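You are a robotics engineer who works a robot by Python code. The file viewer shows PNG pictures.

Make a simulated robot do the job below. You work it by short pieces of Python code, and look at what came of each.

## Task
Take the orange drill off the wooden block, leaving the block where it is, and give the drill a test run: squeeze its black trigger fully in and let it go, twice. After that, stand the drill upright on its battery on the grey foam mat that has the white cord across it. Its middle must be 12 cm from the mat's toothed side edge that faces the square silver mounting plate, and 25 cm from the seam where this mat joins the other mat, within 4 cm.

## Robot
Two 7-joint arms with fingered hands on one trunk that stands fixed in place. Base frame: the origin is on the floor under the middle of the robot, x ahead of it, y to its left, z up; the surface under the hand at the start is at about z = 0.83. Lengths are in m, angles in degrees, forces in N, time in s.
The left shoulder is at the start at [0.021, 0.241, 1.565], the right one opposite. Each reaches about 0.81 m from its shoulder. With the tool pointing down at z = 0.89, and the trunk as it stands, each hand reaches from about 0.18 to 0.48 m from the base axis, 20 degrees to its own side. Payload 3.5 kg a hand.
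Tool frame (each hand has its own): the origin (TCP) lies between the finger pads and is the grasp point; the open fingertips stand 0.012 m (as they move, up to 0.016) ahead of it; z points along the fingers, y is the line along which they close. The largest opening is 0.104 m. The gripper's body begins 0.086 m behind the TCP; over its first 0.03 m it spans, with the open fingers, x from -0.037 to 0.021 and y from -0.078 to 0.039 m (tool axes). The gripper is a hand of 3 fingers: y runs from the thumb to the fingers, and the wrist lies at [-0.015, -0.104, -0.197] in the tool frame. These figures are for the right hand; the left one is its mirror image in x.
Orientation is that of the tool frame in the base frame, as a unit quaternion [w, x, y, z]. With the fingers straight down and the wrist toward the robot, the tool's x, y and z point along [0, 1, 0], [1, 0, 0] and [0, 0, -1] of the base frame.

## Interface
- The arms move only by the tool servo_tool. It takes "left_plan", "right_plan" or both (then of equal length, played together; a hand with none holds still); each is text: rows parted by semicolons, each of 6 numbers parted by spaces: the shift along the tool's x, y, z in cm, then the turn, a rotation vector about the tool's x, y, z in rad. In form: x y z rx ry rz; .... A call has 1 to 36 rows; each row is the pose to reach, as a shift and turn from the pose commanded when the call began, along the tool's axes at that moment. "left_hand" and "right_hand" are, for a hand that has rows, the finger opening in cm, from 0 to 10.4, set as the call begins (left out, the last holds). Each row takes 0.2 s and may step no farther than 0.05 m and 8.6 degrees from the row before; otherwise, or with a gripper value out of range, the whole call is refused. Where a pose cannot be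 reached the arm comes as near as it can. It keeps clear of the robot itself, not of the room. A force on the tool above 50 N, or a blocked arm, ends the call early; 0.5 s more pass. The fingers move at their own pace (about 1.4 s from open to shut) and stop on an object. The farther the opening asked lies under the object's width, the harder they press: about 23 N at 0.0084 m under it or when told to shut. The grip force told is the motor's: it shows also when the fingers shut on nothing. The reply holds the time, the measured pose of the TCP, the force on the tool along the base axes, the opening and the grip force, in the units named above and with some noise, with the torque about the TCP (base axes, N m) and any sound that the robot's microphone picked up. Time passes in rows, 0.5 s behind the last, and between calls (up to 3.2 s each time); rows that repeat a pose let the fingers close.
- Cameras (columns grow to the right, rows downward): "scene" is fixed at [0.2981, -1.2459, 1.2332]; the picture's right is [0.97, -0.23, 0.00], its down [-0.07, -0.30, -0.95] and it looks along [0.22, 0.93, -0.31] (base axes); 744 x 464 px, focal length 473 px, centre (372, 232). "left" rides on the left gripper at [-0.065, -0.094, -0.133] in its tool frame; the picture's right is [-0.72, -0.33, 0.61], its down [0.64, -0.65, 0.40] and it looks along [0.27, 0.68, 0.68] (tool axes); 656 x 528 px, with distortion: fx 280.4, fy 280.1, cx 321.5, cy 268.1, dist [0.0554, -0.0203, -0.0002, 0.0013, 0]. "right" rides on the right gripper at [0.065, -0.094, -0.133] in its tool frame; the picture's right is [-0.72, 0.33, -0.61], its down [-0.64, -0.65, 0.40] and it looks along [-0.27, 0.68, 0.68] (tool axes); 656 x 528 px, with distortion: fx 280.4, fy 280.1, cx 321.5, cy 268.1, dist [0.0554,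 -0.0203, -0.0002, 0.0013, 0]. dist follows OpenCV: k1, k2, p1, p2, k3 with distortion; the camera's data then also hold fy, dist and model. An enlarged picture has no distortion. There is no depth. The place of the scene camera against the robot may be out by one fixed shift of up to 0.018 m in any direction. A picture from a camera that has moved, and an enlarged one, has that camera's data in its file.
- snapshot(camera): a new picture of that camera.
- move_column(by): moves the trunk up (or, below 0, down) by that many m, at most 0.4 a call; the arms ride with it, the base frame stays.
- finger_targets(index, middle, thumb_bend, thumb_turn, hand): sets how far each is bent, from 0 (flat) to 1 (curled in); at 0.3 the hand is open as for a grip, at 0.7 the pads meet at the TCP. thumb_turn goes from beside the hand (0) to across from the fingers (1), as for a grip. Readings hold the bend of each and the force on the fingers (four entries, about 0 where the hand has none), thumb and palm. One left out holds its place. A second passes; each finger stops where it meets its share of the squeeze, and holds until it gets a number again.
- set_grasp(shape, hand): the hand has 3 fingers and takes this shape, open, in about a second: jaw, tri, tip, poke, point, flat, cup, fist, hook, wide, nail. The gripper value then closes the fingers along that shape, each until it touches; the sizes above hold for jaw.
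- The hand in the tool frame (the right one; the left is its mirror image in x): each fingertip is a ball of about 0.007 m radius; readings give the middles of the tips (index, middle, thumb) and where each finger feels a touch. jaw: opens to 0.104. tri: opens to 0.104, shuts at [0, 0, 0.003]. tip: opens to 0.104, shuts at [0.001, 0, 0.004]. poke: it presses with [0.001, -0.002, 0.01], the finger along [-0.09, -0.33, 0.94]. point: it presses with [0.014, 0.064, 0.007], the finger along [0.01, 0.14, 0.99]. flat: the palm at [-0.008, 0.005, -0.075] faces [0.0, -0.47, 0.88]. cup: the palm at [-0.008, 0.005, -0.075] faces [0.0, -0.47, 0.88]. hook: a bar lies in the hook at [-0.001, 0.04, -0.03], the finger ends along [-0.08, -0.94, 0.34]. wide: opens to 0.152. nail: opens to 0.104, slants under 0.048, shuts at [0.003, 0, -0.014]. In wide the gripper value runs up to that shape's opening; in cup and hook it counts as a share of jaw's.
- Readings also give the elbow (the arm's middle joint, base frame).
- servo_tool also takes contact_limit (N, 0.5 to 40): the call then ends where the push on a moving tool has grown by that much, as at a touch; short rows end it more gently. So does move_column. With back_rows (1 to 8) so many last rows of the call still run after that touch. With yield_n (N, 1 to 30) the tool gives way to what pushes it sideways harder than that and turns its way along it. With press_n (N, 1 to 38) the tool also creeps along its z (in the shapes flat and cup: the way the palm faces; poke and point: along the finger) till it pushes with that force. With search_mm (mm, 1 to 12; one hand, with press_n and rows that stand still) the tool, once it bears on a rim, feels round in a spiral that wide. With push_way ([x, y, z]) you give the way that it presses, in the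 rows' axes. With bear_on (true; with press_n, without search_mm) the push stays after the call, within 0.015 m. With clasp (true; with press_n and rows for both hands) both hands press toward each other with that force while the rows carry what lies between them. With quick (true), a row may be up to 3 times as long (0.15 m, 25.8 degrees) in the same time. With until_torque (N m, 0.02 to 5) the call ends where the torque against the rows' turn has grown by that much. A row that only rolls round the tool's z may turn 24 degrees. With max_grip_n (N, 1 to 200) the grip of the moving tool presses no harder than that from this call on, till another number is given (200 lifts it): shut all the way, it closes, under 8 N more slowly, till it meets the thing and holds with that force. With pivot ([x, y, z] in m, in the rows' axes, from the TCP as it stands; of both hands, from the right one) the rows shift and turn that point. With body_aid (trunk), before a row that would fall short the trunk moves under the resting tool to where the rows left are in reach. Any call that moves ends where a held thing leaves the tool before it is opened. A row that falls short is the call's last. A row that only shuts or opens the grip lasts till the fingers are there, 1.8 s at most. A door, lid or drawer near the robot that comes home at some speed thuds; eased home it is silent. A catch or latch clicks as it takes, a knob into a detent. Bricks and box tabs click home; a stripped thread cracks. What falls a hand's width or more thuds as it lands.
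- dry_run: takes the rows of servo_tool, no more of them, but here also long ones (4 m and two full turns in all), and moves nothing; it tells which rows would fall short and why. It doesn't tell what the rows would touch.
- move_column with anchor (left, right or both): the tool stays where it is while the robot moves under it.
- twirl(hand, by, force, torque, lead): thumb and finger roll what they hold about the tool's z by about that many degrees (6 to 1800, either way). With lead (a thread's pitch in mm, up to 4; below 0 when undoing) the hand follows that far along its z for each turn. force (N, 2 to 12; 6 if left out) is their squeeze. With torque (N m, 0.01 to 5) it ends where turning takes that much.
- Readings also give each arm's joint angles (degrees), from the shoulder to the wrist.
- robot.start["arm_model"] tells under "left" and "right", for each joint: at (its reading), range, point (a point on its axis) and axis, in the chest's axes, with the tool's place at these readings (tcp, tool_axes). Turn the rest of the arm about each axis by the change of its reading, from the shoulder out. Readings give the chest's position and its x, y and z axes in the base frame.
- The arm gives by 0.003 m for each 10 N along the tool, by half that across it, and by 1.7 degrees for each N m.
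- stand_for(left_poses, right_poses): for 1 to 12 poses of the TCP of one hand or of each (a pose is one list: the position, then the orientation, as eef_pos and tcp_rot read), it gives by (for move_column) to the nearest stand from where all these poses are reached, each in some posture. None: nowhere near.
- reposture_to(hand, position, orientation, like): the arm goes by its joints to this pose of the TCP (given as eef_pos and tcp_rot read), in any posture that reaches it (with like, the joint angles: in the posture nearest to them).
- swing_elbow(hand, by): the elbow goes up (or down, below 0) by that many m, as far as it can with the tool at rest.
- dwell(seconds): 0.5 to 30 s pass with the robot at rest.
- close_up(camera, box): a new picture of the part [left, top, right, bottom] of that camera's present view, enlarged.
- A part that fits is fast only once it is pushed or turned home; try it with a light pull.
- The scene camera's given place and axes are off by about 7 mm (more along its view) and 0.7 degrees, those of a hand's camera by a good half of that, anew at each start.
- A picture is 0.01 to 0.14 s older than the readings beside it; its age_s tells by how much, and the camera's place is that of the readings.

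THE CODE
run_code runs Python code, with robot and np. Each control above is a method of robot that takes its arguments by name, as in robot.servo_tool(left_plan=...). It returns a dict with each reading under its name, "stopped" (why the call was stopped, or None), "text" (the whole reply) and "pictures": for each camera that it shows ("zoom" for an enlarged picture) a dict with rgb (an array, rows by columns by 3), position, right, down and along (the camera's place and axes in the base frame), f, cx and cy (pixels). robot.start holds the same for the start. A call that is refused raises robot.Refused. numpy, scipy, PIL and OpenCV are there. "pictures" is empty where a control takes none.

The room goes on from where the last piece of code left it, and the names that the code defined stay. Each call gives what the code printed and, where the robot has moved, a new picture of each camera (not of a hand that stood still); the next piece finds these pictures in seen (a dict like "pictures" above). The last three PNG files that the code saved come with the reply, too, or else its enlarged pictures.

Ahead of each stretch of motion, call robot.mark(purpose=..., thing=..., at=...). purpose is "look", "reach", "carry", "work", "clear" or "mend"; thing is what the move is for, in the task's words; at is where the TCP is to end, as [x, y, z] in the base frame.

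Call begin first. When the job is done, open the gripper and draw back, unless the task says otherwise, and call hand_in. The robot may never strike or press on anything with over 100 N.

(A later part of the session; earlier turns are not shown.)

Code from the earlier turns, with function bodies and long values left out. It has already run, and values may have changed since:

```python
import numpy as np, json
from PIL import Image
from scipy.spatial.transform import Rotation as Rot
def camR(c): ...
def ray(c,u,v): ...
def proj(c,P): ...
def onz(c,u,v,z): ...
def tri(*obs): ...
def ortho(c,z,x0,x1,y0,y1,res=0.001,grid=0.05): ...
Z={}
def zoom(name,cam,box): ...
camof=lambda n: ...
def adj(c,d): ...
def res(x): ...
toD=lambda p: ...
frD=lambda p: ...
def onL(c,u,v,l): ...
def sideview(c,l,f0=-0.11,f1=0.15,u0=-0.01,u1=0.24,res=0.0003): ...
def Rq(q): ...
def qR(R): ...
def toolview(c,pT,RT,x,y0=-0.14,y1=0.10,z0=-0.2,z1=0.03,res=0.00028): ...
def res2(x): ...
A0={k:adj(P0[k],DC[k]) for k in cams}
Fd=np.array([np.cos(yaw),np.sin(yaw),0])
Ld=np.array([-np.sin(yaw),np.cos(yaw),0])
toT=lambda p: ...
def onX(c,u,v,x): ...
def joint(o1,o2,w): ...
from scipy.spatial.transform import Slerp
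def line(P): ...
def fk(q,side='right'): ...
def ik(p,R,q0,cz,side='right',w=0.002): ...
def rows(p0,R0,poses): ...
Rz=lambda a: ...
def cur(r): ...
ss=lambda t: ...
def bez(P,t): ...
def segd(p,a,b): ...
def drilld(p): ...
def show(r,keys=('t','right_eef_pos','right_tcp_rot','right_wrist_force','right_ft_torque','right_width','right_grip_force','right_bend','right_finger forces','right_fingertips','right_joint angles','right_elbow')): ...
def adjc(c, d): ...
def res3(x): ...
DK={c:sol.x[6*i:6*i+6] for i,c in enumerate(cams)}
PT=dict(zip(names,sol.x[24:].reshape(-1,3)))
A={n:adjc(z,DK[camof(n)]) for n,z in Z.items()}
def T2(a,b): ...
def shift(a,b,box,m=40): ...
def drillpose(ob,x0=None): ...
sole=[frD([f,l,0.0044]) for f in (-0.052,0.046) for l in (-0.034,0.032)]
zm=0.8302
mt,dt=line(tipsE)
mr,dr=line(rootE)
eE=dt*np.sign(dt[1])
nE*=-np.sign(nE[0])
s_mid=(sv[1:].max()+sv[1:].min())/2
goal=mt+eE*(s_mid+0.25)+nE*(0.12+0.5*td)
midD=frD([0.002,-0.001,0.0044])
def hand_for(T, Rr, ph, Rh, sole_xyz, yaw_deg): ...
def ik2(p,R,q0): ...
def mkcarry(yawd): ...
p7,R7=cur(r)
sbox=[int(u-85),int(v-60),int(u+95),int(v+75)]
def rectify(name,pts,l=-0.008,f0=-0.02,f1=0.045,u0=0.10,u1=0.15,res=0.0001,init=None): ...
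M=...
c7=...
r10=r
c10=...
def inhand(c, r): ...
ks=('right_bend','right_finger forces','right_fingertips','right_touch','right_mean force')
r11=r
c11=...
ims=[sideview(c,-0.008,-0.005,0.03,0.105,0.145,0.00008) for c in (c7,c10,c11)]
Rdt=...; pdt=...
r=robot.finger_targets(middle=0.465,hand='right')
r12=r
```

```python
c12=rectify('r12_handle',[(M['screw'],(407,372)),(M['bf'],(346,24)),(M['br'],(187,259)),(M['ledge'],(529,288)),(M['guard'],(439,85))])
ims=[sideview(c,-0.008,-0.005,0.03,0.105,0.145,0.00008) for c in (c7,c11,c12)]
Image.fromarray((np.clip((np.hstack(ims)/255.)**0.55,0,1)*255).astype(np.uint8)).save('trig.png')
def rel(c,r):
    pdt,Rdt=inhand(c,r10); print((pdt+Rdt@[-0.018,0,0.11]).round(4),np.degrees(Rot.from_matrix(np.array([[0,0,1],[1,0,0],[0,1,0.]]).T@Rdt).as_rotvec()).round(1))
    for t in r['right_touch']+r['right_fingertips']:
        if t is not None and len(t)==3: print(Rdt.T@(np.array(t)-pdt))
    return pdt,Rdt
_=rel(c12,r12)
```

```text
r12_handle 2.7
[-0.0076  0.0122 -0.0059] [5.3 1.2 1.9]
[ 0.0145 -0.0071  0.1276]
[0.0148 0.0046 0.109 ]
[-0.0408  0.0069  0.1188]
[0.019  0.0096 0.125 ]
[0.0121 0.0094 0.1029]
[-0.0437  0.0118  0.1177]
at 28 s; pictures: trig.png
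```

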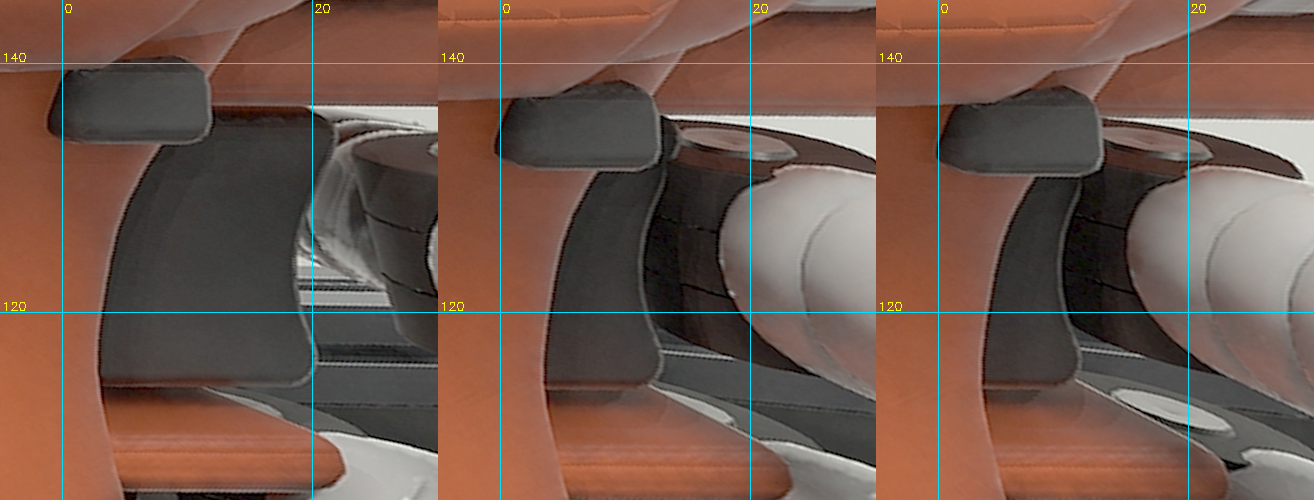

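```python
robot.mark(purpose='work',thing='black trigger',at=[float(a) for a in p7])
r=robot.finger_targets(middle=0.62,hand='right')
print([r.get(k) for k in ks],r['stopped'],'heard' in r['text'])
if r['right_finger forces'][1]>8 and r['right_finger forces'][4]>9 and r['right_bend'][1]>0.47:
    r=robot.finger_targets(index=0.24,hand='right')
    show(r)
r13=r
zoom('r13_handle','right',[245,215,385,327])
zoom('s13_trig','scene',[350,112,474,189])
```

```text
[[0.39, 0.46, 0.71, 1.0], [8.0, 9.1, 0.0, 0.1, 14.3, 0.0], [[0.0076, 0.0467, 0.0039], [-0.0128, 0.0386, 0.005], [0.0034, -0.0145, 0.005]], [[0.0088, 0.0432, 0.0019], [-0.0092, 0.0467, -0.0083], [0.0005, -0.0115, 0.0012]], [-0.18, -0.12, -8.85]] None False
at 29 s; pictures: scene, 103_zoom.png, 104_zoom.png
```

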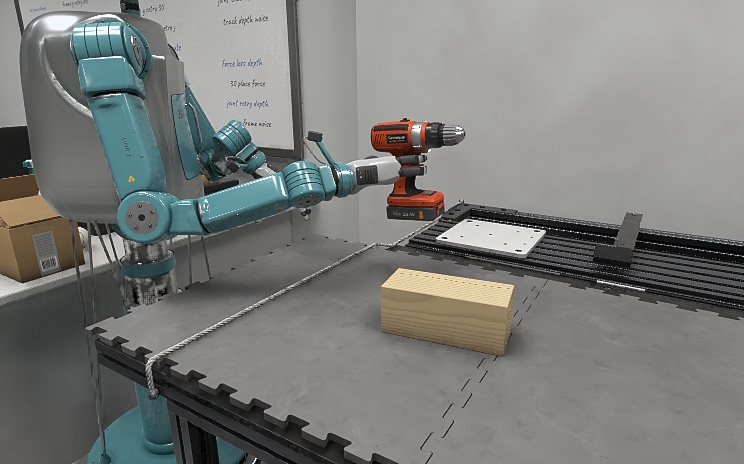

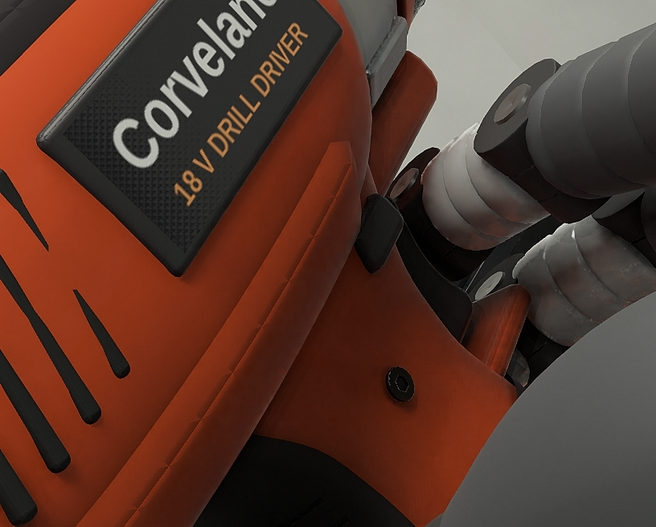

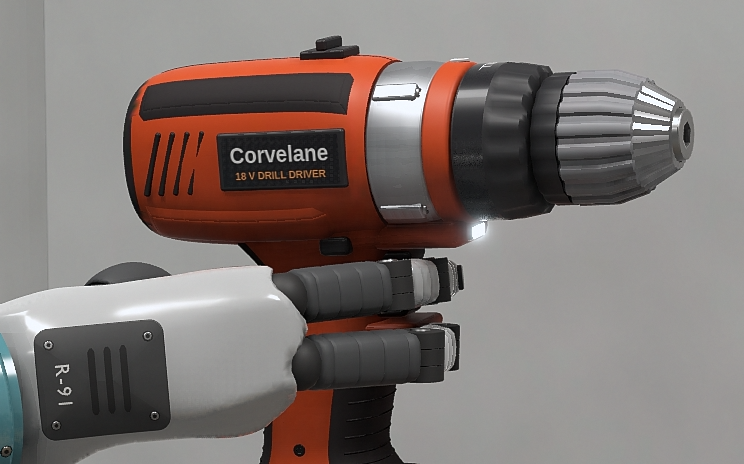

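```python
robot.mark(purpose='work',thing='black trigger',at=[float(a) for a in p7])
r=robot.finger_targets(index=0.24,hand='right')
show(r); r14=r
zoom('r14_handle','right',[245,215,385,327])
zoom('s14_trig','scene',[350,112,474,189])
```

```text
t: 30.4
right_eef_pos: [0.5807, -0.2973, 1.0722]
right_tcp_rot: [-0.249, 0.642, 0.324, 0.649]
right_wrist_force: [-0.2, 0.0, -8.7]
right_mean force: [-0.08, 0.06, -8.87]
right_ft_torque: [0.29, 0.21, 0.0]
right_width: 0.0713
right_grip_force: 11.2
right_shape: fingers
right_bend: [0.18, 0.44, 0.76, 1.0]
right_finger forces: [0.0, 11.9, 0.0, 0.0, 10.7, 0.0]
right_fingertips: [[0.0105, 0.0748, -0.0055], [-0.0124, 0.0408, 0.0046], [0.0036, -0.0104, 0.0055]]
right_touch: [-, [-0.0087, 0.0501, -0.0128], [0.0026, -0.0074, 0.0]]
right_joint angles: [9.2, 15.8, 11.0, 99.3, 68.5, -24.1, 33.9]
right_elbow: [0.0986, -0.3265, 1.0]
trunk travel left (down, up): [-0.379, 0.375]
chest position: [0.0274, -0.0004, 1.2854]
stopped None
at 30 s; pictures: scene, right, 107_zoom.png, 108_zoom.png
```

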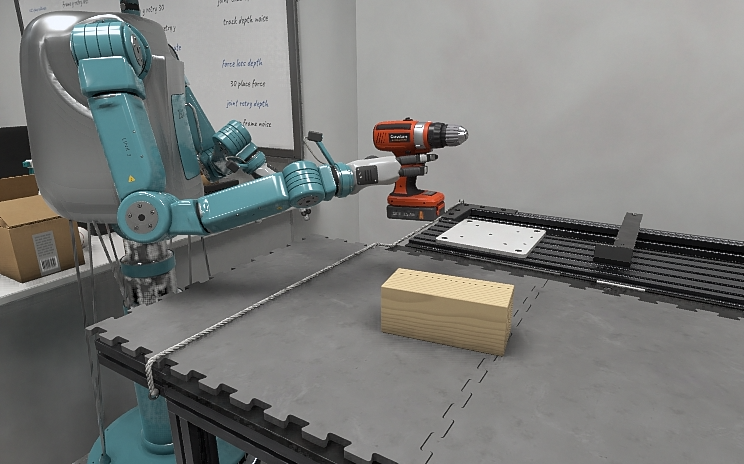

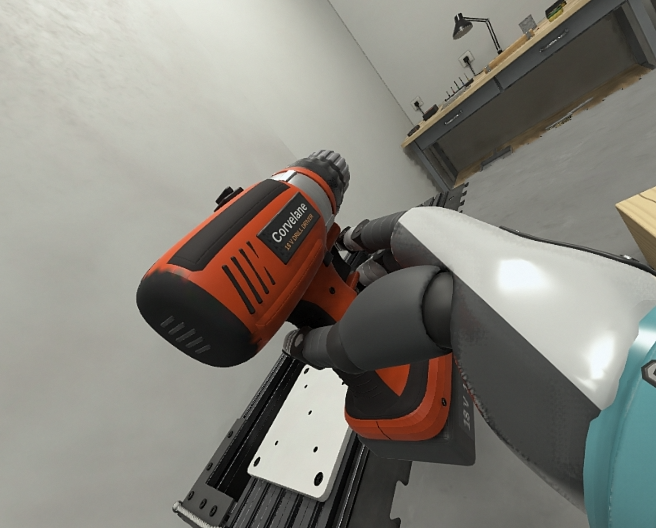

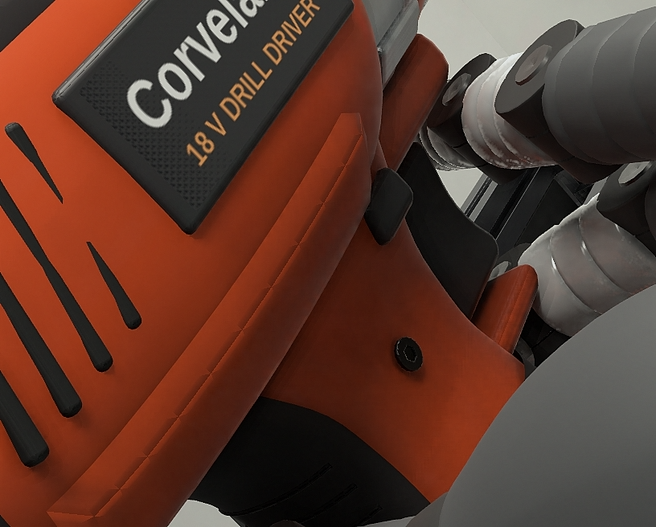

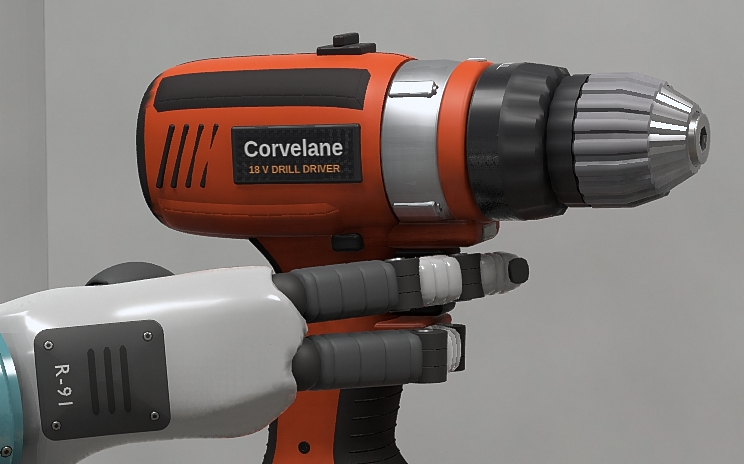

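```python
c14=rectify('r14_handle',[(M['screw'],(407.5,354.5)),(M['bf'],(356,2)),(M['br'],(192,235)),(M['ledge'],(528,274)),(M['guard'],(446,68))])
ims=[sideview(c,-0.008,-0.005,0.045,0.095,0.15,0.0001) for c in (c7,c14)]
Image.fromarray((np.clip((np.hstack(ims)/255.)**0.55,0,1)*255).astype(np.uint8)).save('trig.png')
print(r14['right_touch'])
r14['right_touch']=[t for t in r14['right_touch'] if t is not None and not isinstance(t,str)]
pdt,Rdt=rel(c14,r14)
for t in ([0.0055,0.058,0.003],[0.0068,0.0515,-0.013],[0.0084,0.0426,-0.037]): print('idx at 0.3',Rdt.T@(np.array(t)-pdt))
```

```text
r14_handle 2.3
[None, [-0.0087, 0.0501, -0.0128], [0.0026, -0.0074, 0.0]]
[-0.0054  0.0132 -0.0067] [7.1 1.6 1.2]
[ 0.0188 -0.0071  0.1085]
[-0.0387  0.0081  0.1165]
[0.0431 0.0021 0.1274]
[0.01   0.0099 0.1025]
[-0.0416  0.0137  0.1167]
idx at 0.3 [0.0267 0.0102 0.1209]
idx at 0.3 [ 0.0198 -0.0054  0.124 ]
idx at 0.3 [ 0.0103 -0.0289  0.1283]
at 30 s; pictures: trig.png
```

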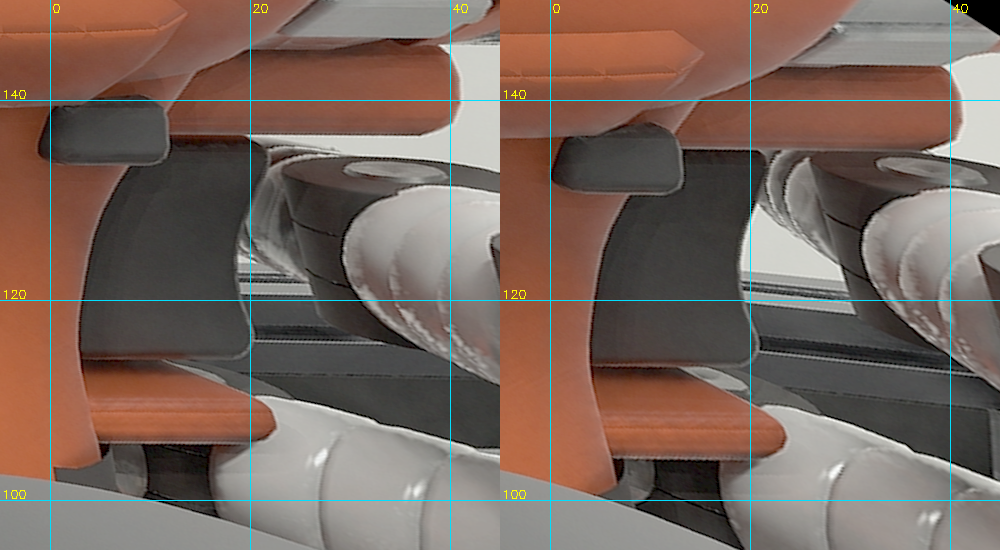

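```python
robot.mark(purpose='work',thing='black trigger',at=[float(a) for a in p7])
r=robot.finger_targets(index=0.62,hand='right')
show(r); r15=r
zoom('r15_handle','right',[245,215,385,327])
zoom('s15_trig','scene',[350,112,474,189])
```

```text
t: 31.7
right_eef_pos: [0.5807, -0.2972, 1.0723]
right_tcp_rot: [-0.249, 0.642, 0.324, 0.649]
right_wrist_force: [-0.1, -0.2, -8.6]
right_mean force: [-0.29, -0.03, -9.16]
right_ft_torque: [0.28, 0.18, -0.02]
right_width: 0.0478
right_grip_force: 14.3
right_shape: fingers
right_bend: [0.38, 0.46, 0.74, 1.0]
right_finger forces: [8.3, 7.8, 0.0, 0.0, 12.4, 0.0]
right_fingertips: [[0.0099, 0.0499, 0.0032], [-0.0117, 0.0367, 0.0051], [0.0022, -0.0124, 0.0058]]
right_touch: [[0.0111, 0.0446, 0.0028], [-0.0099, 0.035, 0.0033], [0.0019, -0.009, -0.0004]]
right_joint angles: [9.2, 15.7, 11.0, 99.3, 68.5, -24.1, 33.9]
right_elbow: [0.0986, -0.3265, 1.0]
trunk travel left (down, up): [-0.379, 0.375]
chest position: [0.0274, -0.0004, 1.2854]
heard: click
stopped None
at 32 s; pictures: scene, right, 111_zoom.png, 112_zoom.png
```

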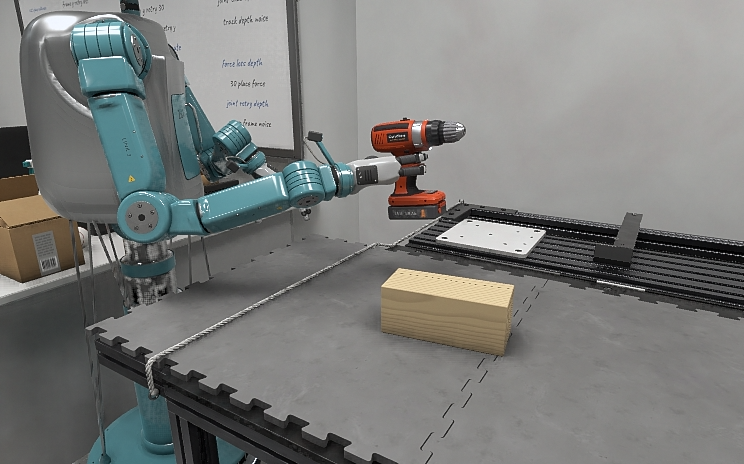

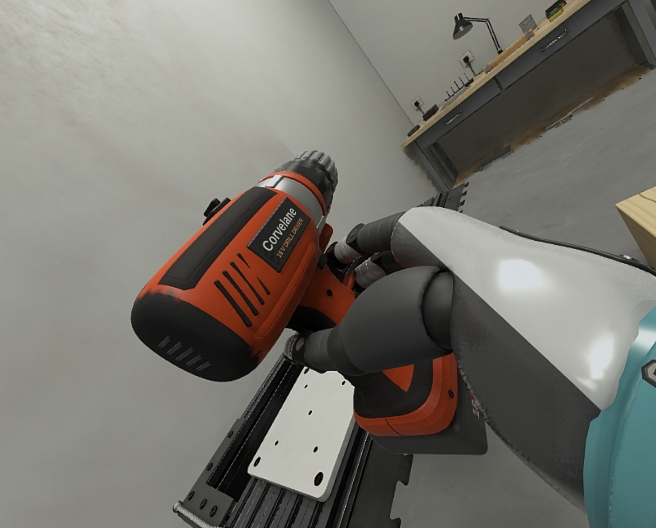

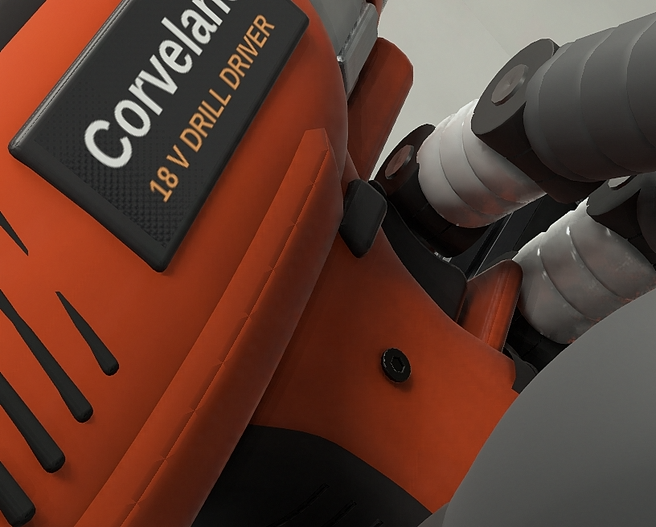

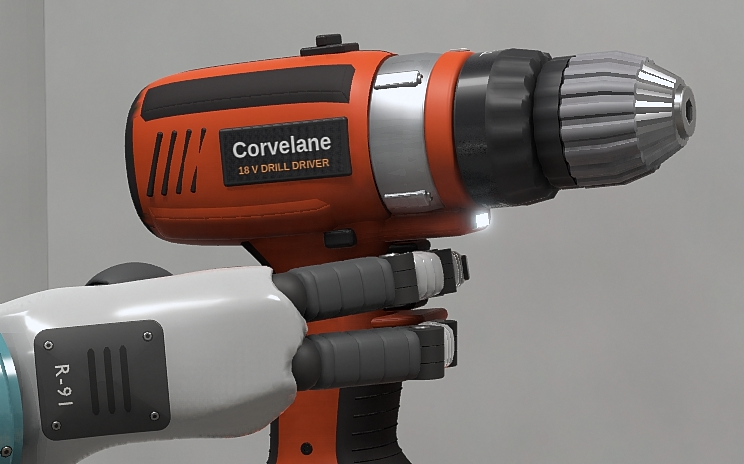

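```python
c15=rectify('r15_handle',[(M['screw'],(396,365)),(M['bf'],(311,20)),(M['br'],(161,272)),(M['ledge'],(513,269)),(M['guard'],(412,74))])
ims=[sideview(c,-0.008,-0.005,0.03,0.105,0.145,0.00008) for c in (c14,c12,c15)]
Image.fromarray((np.clip((np.hstack(ims)/255.)**0.55,0,1)*255).astype(np.uint8)).save('trig.png')
pdt,Rdt=rel(c15,r15)
```

```text
r15_handle 1.5
[-0.0066  0.0129 -0.0061] [ 2.9 -1.9  2.4]
[0.0146 0.0084 0.1262]
[0.0043 0.0082 0.1055]
[-0.0393  0.007   0.1189]
[0.0199 0.0085 0.1248]
[0.006  0.0099 0.1035]
[-0.0425  0.0134  0.119 ]
at 32 s; pictures: trig.png
```

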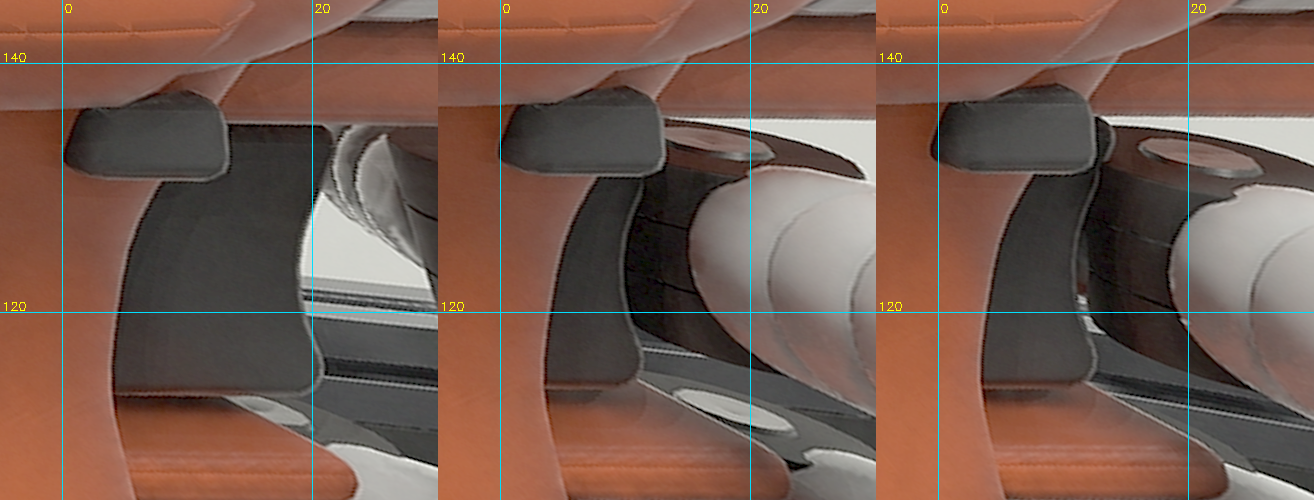

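```python
robot.mark(purpose='work',thing='black trigger',at=[float(a) for a in p7])
r=robot.finger_targets(middle=0.445,hand='right')
show(r); r16=r
zoom('r16_handle','right',[245,215,385,327])
zoom('s16_trig','scene',[350,112,474,189])
```

```text
t: 32.7
right_eef_pos: [0.5808, -0.2973, 1.0722]
right_tcp_rot: [-0.249, 0.642, 0.323, 0.649]
right_wrist_force: [-1.1, 0.6, -9.4]
right_mean force: [0.13, 0.06, -8.91]
right_ft_torque: [0.25, 0.2, 0.02]
right_width: 0.0469
right_grip_force: 11.6
right_shape: fingers
right_bend: [0.37, 0.41, 0.76, 1.0]
right_finger forces: [9.5, 4.3, 0.0, 0.0, 9.7, 0.0]
right_fingertips: [[0.0097, 0.051, 0.0026], [-0.0129, 0.044, 0.0047], [0.0, -0.0101, 0.0052]]
right_touch: [[0.0109, 0.0457, 0.0022], [-0.0066, 0.0527, -0.0109], [0.0, -0.0065, 0.0003]]
right_joint angles: [9.2, 15.7, 11.0, 99.3, 68.5, -24.1, 34.0]
right_elbow: [0.0986, -0.3265, 1.0]
trunk travel left (down, up): [-0.379, 0.375]
chest position: [0.0274, -0.0004, 1.2854]
stopped None
at 33 s; pictures: scene, 115_zoom.png, 116_zoom.png
```

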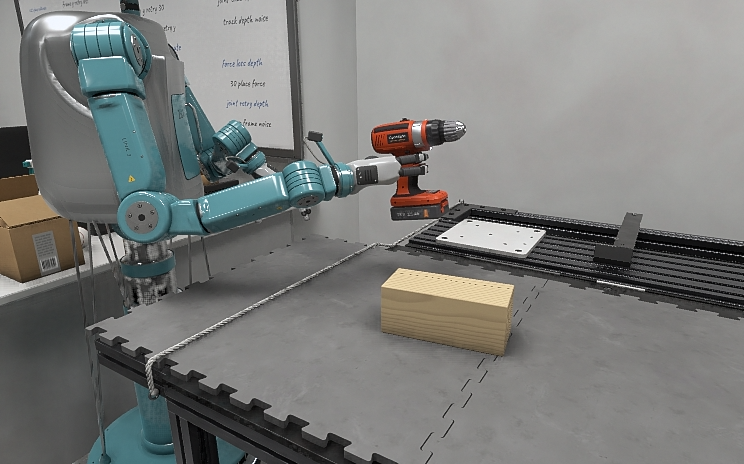

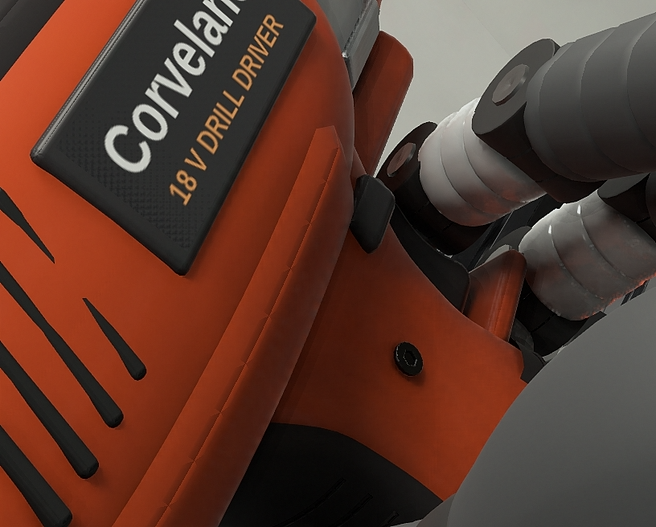

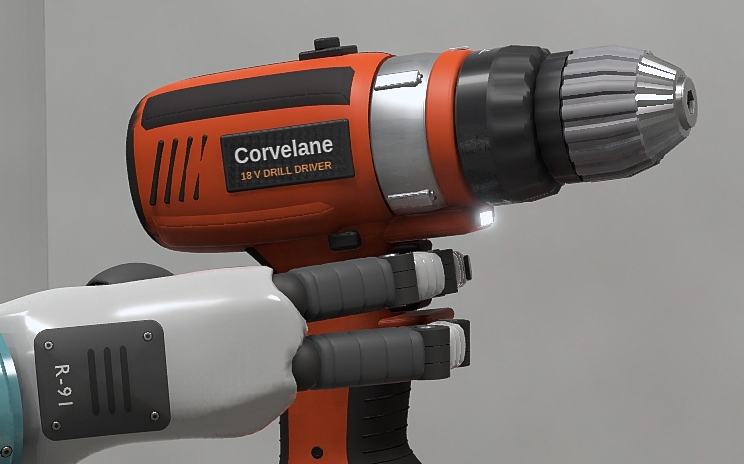

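```python
c16=rectify('r16_handle',[(M['screw'],(407.5,359.5)),(M['bf'],(318,16)),(M['br'],(184,276)),(M['ledge'],(518,258)),(M['guard'],(412,67))])
ims=[sideview(c,-0.008,-0.005,0.03,0.105,0.145,0.00008) for c in (c15,c12,c16)]
Image.fromarray((np.clip((np.hstack(ims)/255.)**0.55,0,1)*255).astype(np.uint8)).save('trig.png')
pdt,Rdt=rel(c16,r16)
```

```text
r16_handle 3.0
[-0.0073  0.0148 -0.0066] [ 3.2 -3.7  2.9]
[0.0144 0.0081 0.1257]
[ 0.0196 -0.0062  0.1086]
[-0.0384  0.0084  0.1183]
[0.0196 0.0082 0.1242]
[0.0113 0.0094 0.102 ]
[-0.0418  0.0134  0.1182]
at 33 s; pictures: trig.png
```

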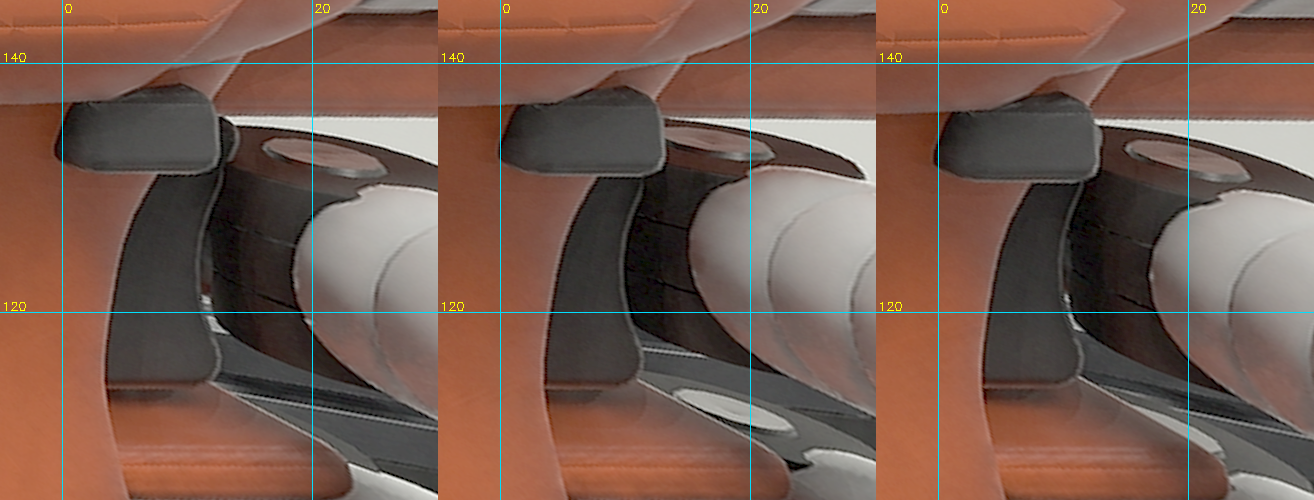

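```python
robot.mark(purpose='work',thing='black trigger',at=[float(a) for a in p7])
r=robot.finger_targets(middle=0.62,hand='right')
print([r.get(k) for k in ks],r['stopped'],'heard' in r['text'])
if r['right_finger forces'][1]>6.5 and r['right_finger forces'][4]>9 and r['right_bend'][1]>0.43:
    r=robot.finger_targets(index=0.16,hand='right')
    show(r)
r17=r
zoom('r17_handle','right',[245,215,385,327])
zoom('s17_all','scene',sbox)
zoom('r17_all','right',[200,180,490,480])
```

```text
[[0.38, 0.46, 0.74, 1.0], [8.5, 6.3, 0.0, 0.1, 12.5, 0.1], [[0.0094, 0.0495, 0.0034], [-0.0131, 0.0381, 0.0052], [0.0017, -0.0129, 0.0051]], [[0.0112, 0.0441, 0.0028], [-0.0069, 0.0496, -0.0118], [-0.0002, -0.0088, 0.0001]], [0.08, 0.03, -9.0]] None False
at 34 s; pictures: scene, 119_zoom.png, 120_zoom.png, 121_zoom.png
```

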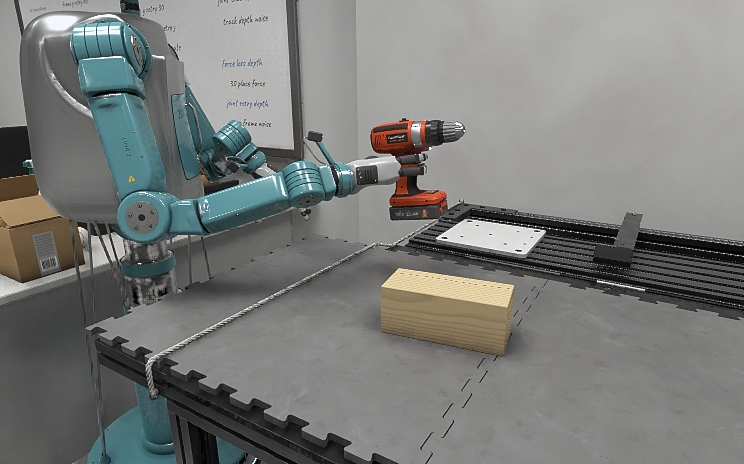

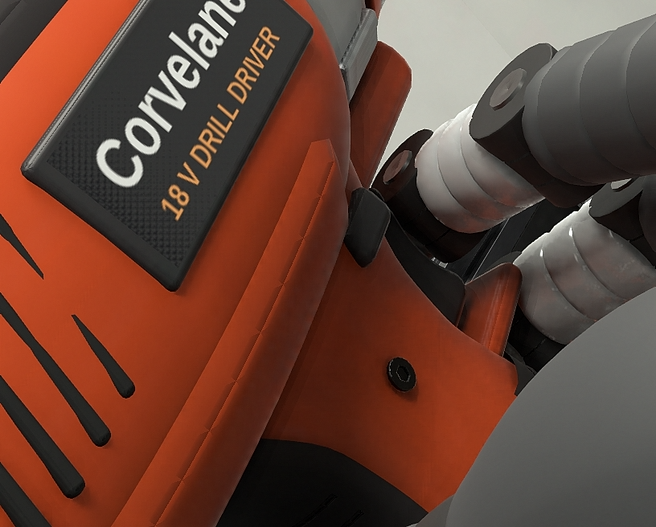

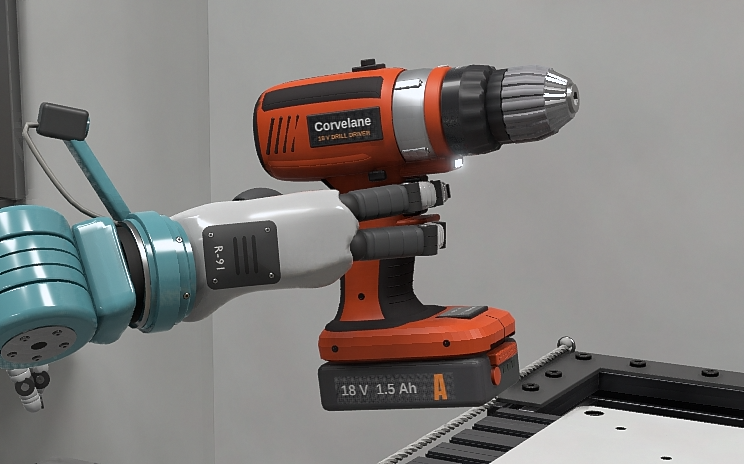

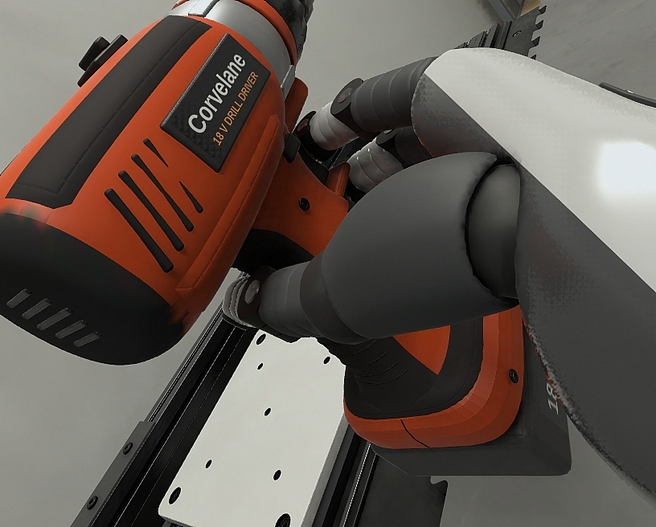

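```python
robot.mark(purpose='work',thing='black trigger',at=[float(a) for a in p7])
r=robot.finger_targets(index=0.17,hand='right')
show(r); r18=r
zoom('r18_handle','right',[245,215,385,327])
zoom('s18_all','scene',sbox)
zoom('r18_all','right',[200,180,490,480])
```

```text
t: 35.4
right_eef_pos: [0.5808, -0.2973, 1.0722]
right_tcp_rot: [-0.249, 0.642, 0.323, 0.649]
right_wrist_force: [0.5, 0.5, -8.9]
right_mean force: [-0.07, -0.2, -8.79]
right_ft_torque: [0.27, 0.21, 0.01]
right_width: 0.076
right_grip_force: 9.6
right_shape: fingers
right_bend: [0.13, 0.43, 0.77, 1.0]
right_finger forces: [0.0, 12.1, 0.0, 0.2, 6.9, 0.1]
right_fingertips: [[0.015, 0.0807, -0.0104], [-0.0143, 0.0408, 0.0049], [0.0022, -0.0085, 0.0036]]
right_touch: [-, [-0.0118, 0.0376, 0.0035], [0.0012, -0.0043, -0.0011]]
right_joint angles: [9.3, 15.7, 11.0, 99.3, 68.4, -24.2, 34.0]
right_elbow: [0.1015, -0.3249, 0.9985]
trunk travel left (down, up): [-0.379, 0.375]
chest position: [0.0274, -0.0004, 1.2854]
stopped None
at 35 s; pictures: scene, right, 124_zoom.png, 125_zoom.png, 126_zoom.png
```

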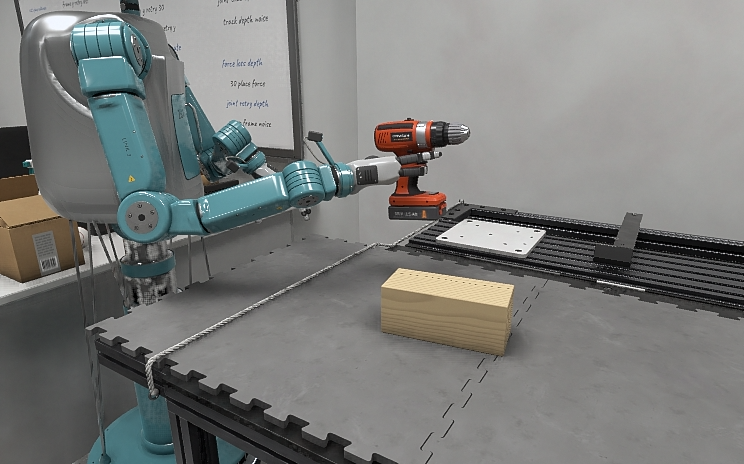

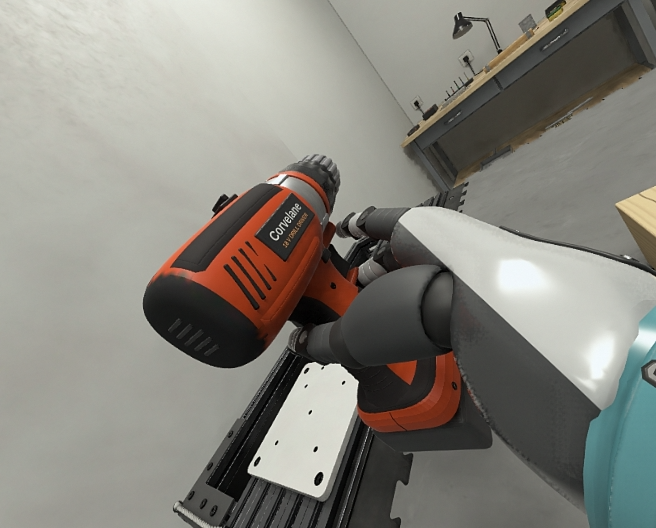

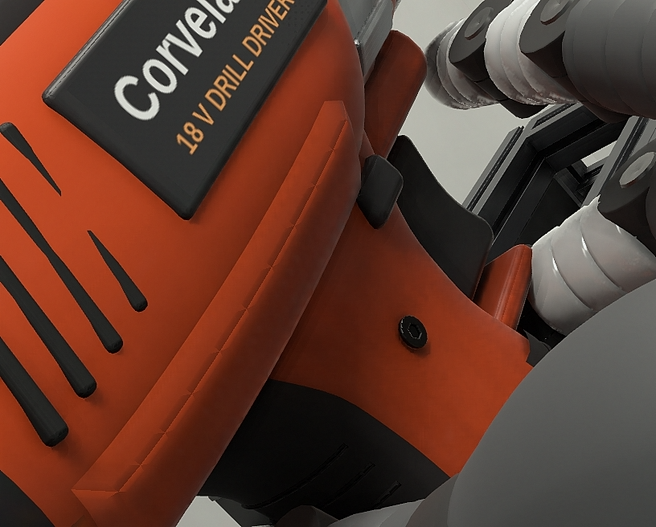

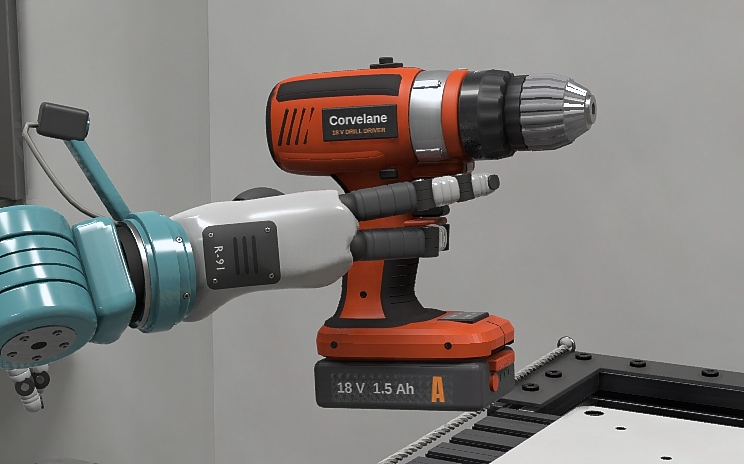

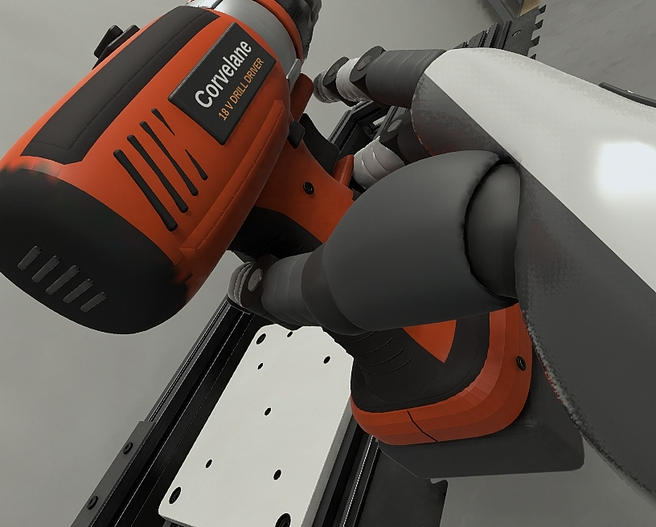

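```python
for n in ('r18_handle','s18_all','r18_all'): A[n]=adjc(Z[n],DK[camof(n)])
p18,R18=cur(r18)
x0=np.r_[toD(p18)-[-0.018,0,0.11],0,0,np.radians(30)]
ob=[('r18_all','screw_u',308,188),('r18_all','screw_b',520.5,363),('r18_all','lab_tr',167,98),('r18_all','lab_br',224,146),('r18_all','lab_tf',242,19),('r18_all','lab_bf',277,59),
    ('s18_all','chuck',593,108),('s18_all','screw_b',334,345),('s18_all','screw_f',448.5,346),('s18_all','screw_h',363,294.5),('s18_all','lab_tr',323,110),('s18_all','lab_bf',399,136),('s18_all','lab_tf',397,104),('s18_all','lab_br',324,141)]
T18,Rr18=drillpose(ob,x0)
print('up axis',Rr18[:,2],'tilt',np.degrees(np.arccos(Rr18[2,2])),'fwd',Rr18@Fd, 'left',Rr18@Ld)
print([T18(p).round(4) for p in sole],T18(midD))
for n,k,u,v in ob: print(n,k,(proj(A[n],T18(PT[k]))[0]-[u,v]).round(1))
fw=Rr18@Fd; yaw18=np.degrees(np.arctan2(fw[1],fw[0]))+69.7; print(yaw18)
pB,RB=hand_for(T18,Rr18,p18,R18,[goal[0],goal[1],zm],yaw18)
print(pB,RB,np.degrees(Rot.from_matrix(R18.T@RB).as_rotvec()))
for nm,h in dict(wrist=[-0.015,-0.104,-0.197],flange=[-0.015,-0.07,-0.15]).items(): print(nm,pB+RB@h)
```

```text
shift FLU mm [-213.7  102.8   48. ] turn about FLU deg [-1.3 -5.9 29.3] res 4.8
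up axis [-0.0393  0.0963  0.9946] tilt 5.969086656917964 fwd [ 0.7598 -0.6436  0.0923] left [ 0.649   0.7593 -0.0479]
[array([ 0.5482, -0.3301,  0.9607]), array([ 0.591 , -0.28  ,  0.9576]), array([ 0.6226, -0.3931,  0.9698]), array([ 0.6654, -0.343 ,  0.9666])] [ 0.6106 -0.3398  0.9642]
r18_all screw_u [ 2.9 -2.9]
r18_all screw_b [-0.7  0.4]
r18_all lab_tr [4.3 0.4]
r18_all lab_br [-4.8 -2.2]
r18_all lab_tf [-4.6  0.9]
r18_all lab_bf [1.  1.3]
s18_all chuck [-1.5  1.9]
s18_all screw_b [1.3 0. ]
s18_all screw_f [-0.5  0.8]
s18_all screw_h [ 2.4 -0.1]
s18_all lab_tr [-0.5  0.3]
s18_all lab_bf [-1.9  2. ]
s18_all lab_tf [-0.2  0.9]
s18_all lab_br [-1.3 -0.8]
29.435568460227614
[ 0.5728 -0.2874  0.9429] [[-0.0121  0.7417  0.6706]
 [-0.0047 -0.6707  0.7417]
 [ 0.9999  0.0058  0.0116]] [0.0499 2.5813 5.3834]
wrist [ 0.3637 -0.3637  0.925 ]
flange [ 0.4205 -0.3517  0.9258]
at 35 s; pictures: none, as the robot has not moved
```

```python
N=14; sl=Slerp([0,1],Rot.from_matrix([R18,RB])); pE=pB+[0,0,0.008]
path=[(bez([p18,np.r_[pE[:2],pE[2]+0.05],pE],ss(i/N)),sl(ss(min(1,i/(N-2)))).as_matrix()) for i in range(1,N+1)]
d=robot.dry_run(right_plan=rows(p18,R18,path+[(pB-[0,0,0.004],RB)]))['text']; print(d)
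if d.startswith('every'):
    robot.mark(purpose='carry',thing='orange drill',at=[float(a) for a in pB])
    r=robot.servo_tool(right_plan=rows(p18,R18,path))
    show(r); r19=r; p19,R19=cur(r); print(p19-pE)
    u,v=proj(A0['scene'],pE)[0]; sbox2=[int(u-85),int(v-60),int(u+95),int(v+75)]
    zoom('s19_all','scene',sbox2); zoom('r19_all','right',[200,180,490,480])
```

```text
every row is in reach
right fingertips at the last pose, as now bent (base frame): [[0.625, -0.348, 0.953], [0.606, -0.31, 0.924], [0.569, -0.278, 0.94]]
t: 38.6
right_eef_pos: [0.5707, -0.2878, 0.9501]
right_tcp_rot: [-0.285, 0.643, 0.286, 0.651]
right_wrist_force: [-0.9, 0.7, -8.9]
right_ft_torque: [0.26, 0.23, 0.01]
right_width: 0.067
right_grip_force: 11.2
right_shape: fingers
right_bend: [0.18, 0.42, 0.78, 1.0]
right_finger forces: [0.3, 13.1, 0.0, 0.1, 8.9, 0.0]
right_fingertips: [[0.0145, 0.0752, -0.0077], [-0.0144, 0.0429, 0.0054], [0.0039, -0.0038, 0.0032]]
right_touch: [-, [-0.0117, 0.0403, 0.003], [0.0026, -0.0014, -0.001]]
right_joint angles: [9.1, 6.2, 15.7, 77.9, 107.1, -28.0, -13.6]
right_elbow: [0.0987, -0.2817, 0.9885]
right joints allow a turn about the tool's z of: [0.0, -50.0]
trunk travel left (down, up): [-0.379, 0.375]
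chest position: [0.0273, -0.0005, 1.2855]
stopped None
[-0.0021 -0.0004 -0.0008]
at 39 s; pictures: scene, right, 130_zoom.png, 131_zoom.png
```

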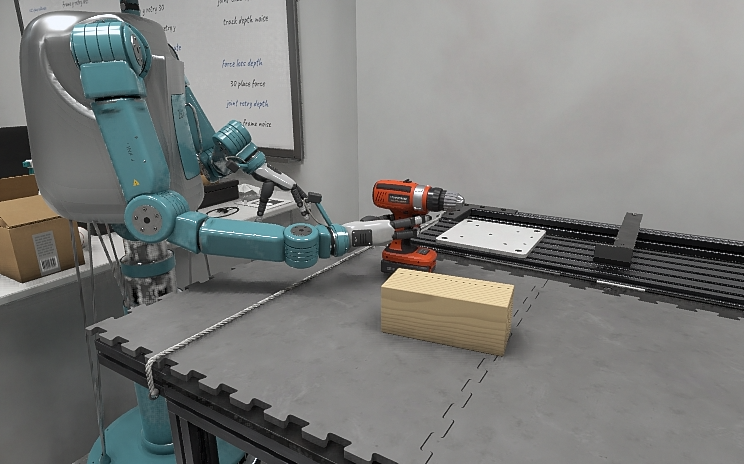

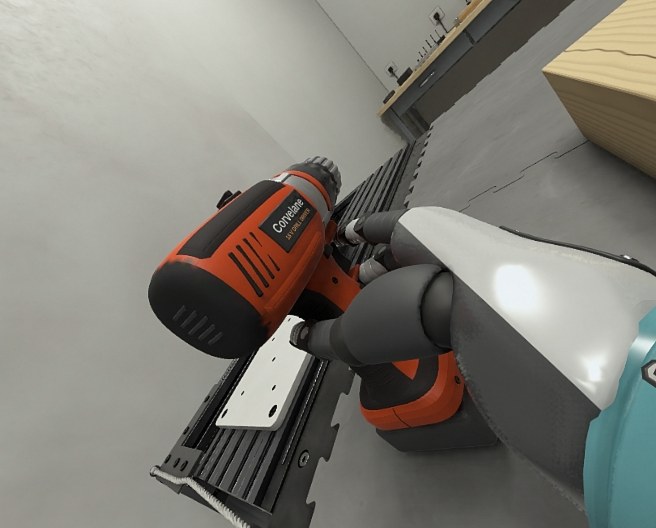

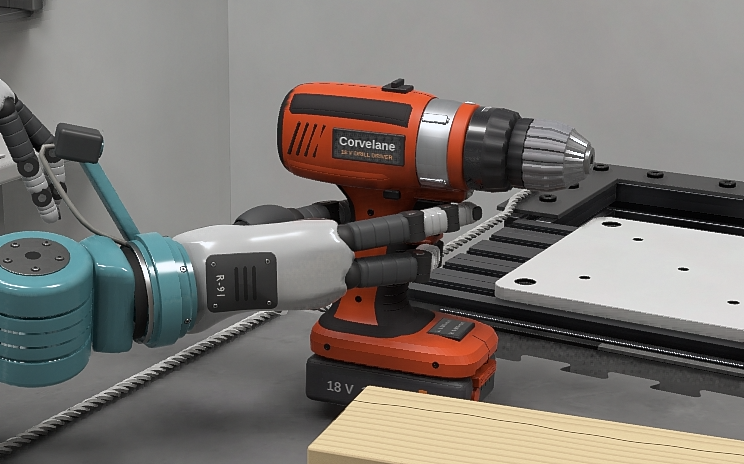

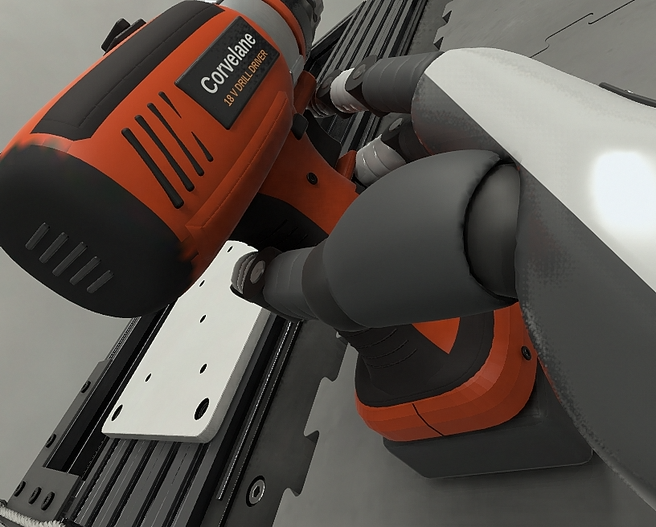

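```python
for n in ('s19_all','r19_all'): A[n]=adjc(Z[n],DK[camof(n)])
ob=[('r19_all','screw_u',313,179),('r19_all','screw_b',525.5,353),('r19_all','lab_tr',176,83),('r19_all','lab_br',228,130),('r19_all','lab_tf',247,16),('r19_all','lab_bf',280,55),
    ('s19_all','chuck',591,156),('s19_all','screw_b',326,347),('s19_all','screw_f',436,365),('s19_all','screw_h',359,299),('s19_all','lab_tr',333,128),('s19_all','lab_bf',405,166),('s19_all','lab_tf',406,135),('s19_all','lab_br',332,157),('s19_all','screw_u',370,212)]
T19,Rr19=drillpose(ob,np.r_[toD(p19)-[-0.018,0,0.11],0,0,np.radians(30)])
print('up axis',Rr19[:,2],'tilt',np.degrees(np.arccos(Rr19[2,2])))
print([T19(p).round(4) for p in sole])
def meas(p): return 'from edge (tooth tips / roots) %.3f / %.3f, from seam %.3f'%((p[:2]-mt)@nE,(p[:2]-mr)@nE,(p[:2]-mt)@eE-s_mid)
print(T19(midD),meas(T19(midD)))
```

```text
shift FLU mm [-225.    98.2  -76.4] turn about FLU deg [-0.4  0.8 32.8] res 8.1
up axis [ 0.0137 -0.008   0.9999] tilt 0.909917898470415
[array([ 0.5346, -0.3128,  0.8379]), array([ 0.5743, -0.2601,  0.8378]), array([ 0.6129, -0.3717,  0.8364]), array([ 0.6526, -0.319 ,  0.8363])]
[ 0.5976 -0.3189  0.837 ] from edge (tooth tips / roots) 0.128 / 0.113, from seam 0.251
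at 39 s; pictures: none, as the robot has not moved
```

```python
path=[(p19-[0,0,z],R19) for z in (0.0025,0.005,0.007,0.0085,0.010,0.011,0.011,0.011)]
robot.mark(purpose='carry',thing='orange drill',at=[float(a) for a in p19-[0,0,0.010]])
r=robot.servo_tool(right_plan=rows(p19,R19,path),contact_limit=8)
show(r); r20=r; p20,R20=cur(r); print(p20-p19)
zoom('s20_all','scene',sbox2); zoom('r20_all','right',[200,180,490,480])
```

```text
t: 40.4
right_eef_pos: [0.5721, -0.2858, 0.941]
right_tcp_rot: [-0.283, 0.642, 0.288, 0.652]
right_wrist_force: [-2.0, 0.2, -3.2]
right_mean force: [-0.91, 0.57, -4.59]
right_ft_torque: [0.14, 0.08, 0.0]
right_width: 0.0671
right_grip_force: 9.8
right_shape: fingers
right_bend: [0.18, 0.42, 0.78, 1.0]
right_finger forces: [0.0, 11.2, 0.0, 0.0, 9.3, 0.0]
right_fingertips: [[0.0145, 0.0752, -0.0077], [-0.0131, 0.043, 0.0054], [0.0039, -0.0038, 0.0032]]
right_touch: [-, [-0.0117, 0.0399, 0.0027], [0.004, -0.0016, -0.0022]]
right_joint angles: [10.1, 4.8, 17.6, 74.9, 108.7, -30.3, -18.0]
right_elbow: [0.1055, -0.2701, 0.9883]
right joints allow a turn about the tool's z of: [0.0, -40.0]
trunk travel left (down, up): [-0.379, 0.375]
chest position: [0.0261, -0.0002, 1.285]
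stopped None
[ 0.0014  0.002  -0.0091]
at 40 s; pictures: scene, right, 134_zoom.png, 135_zoom.png
```

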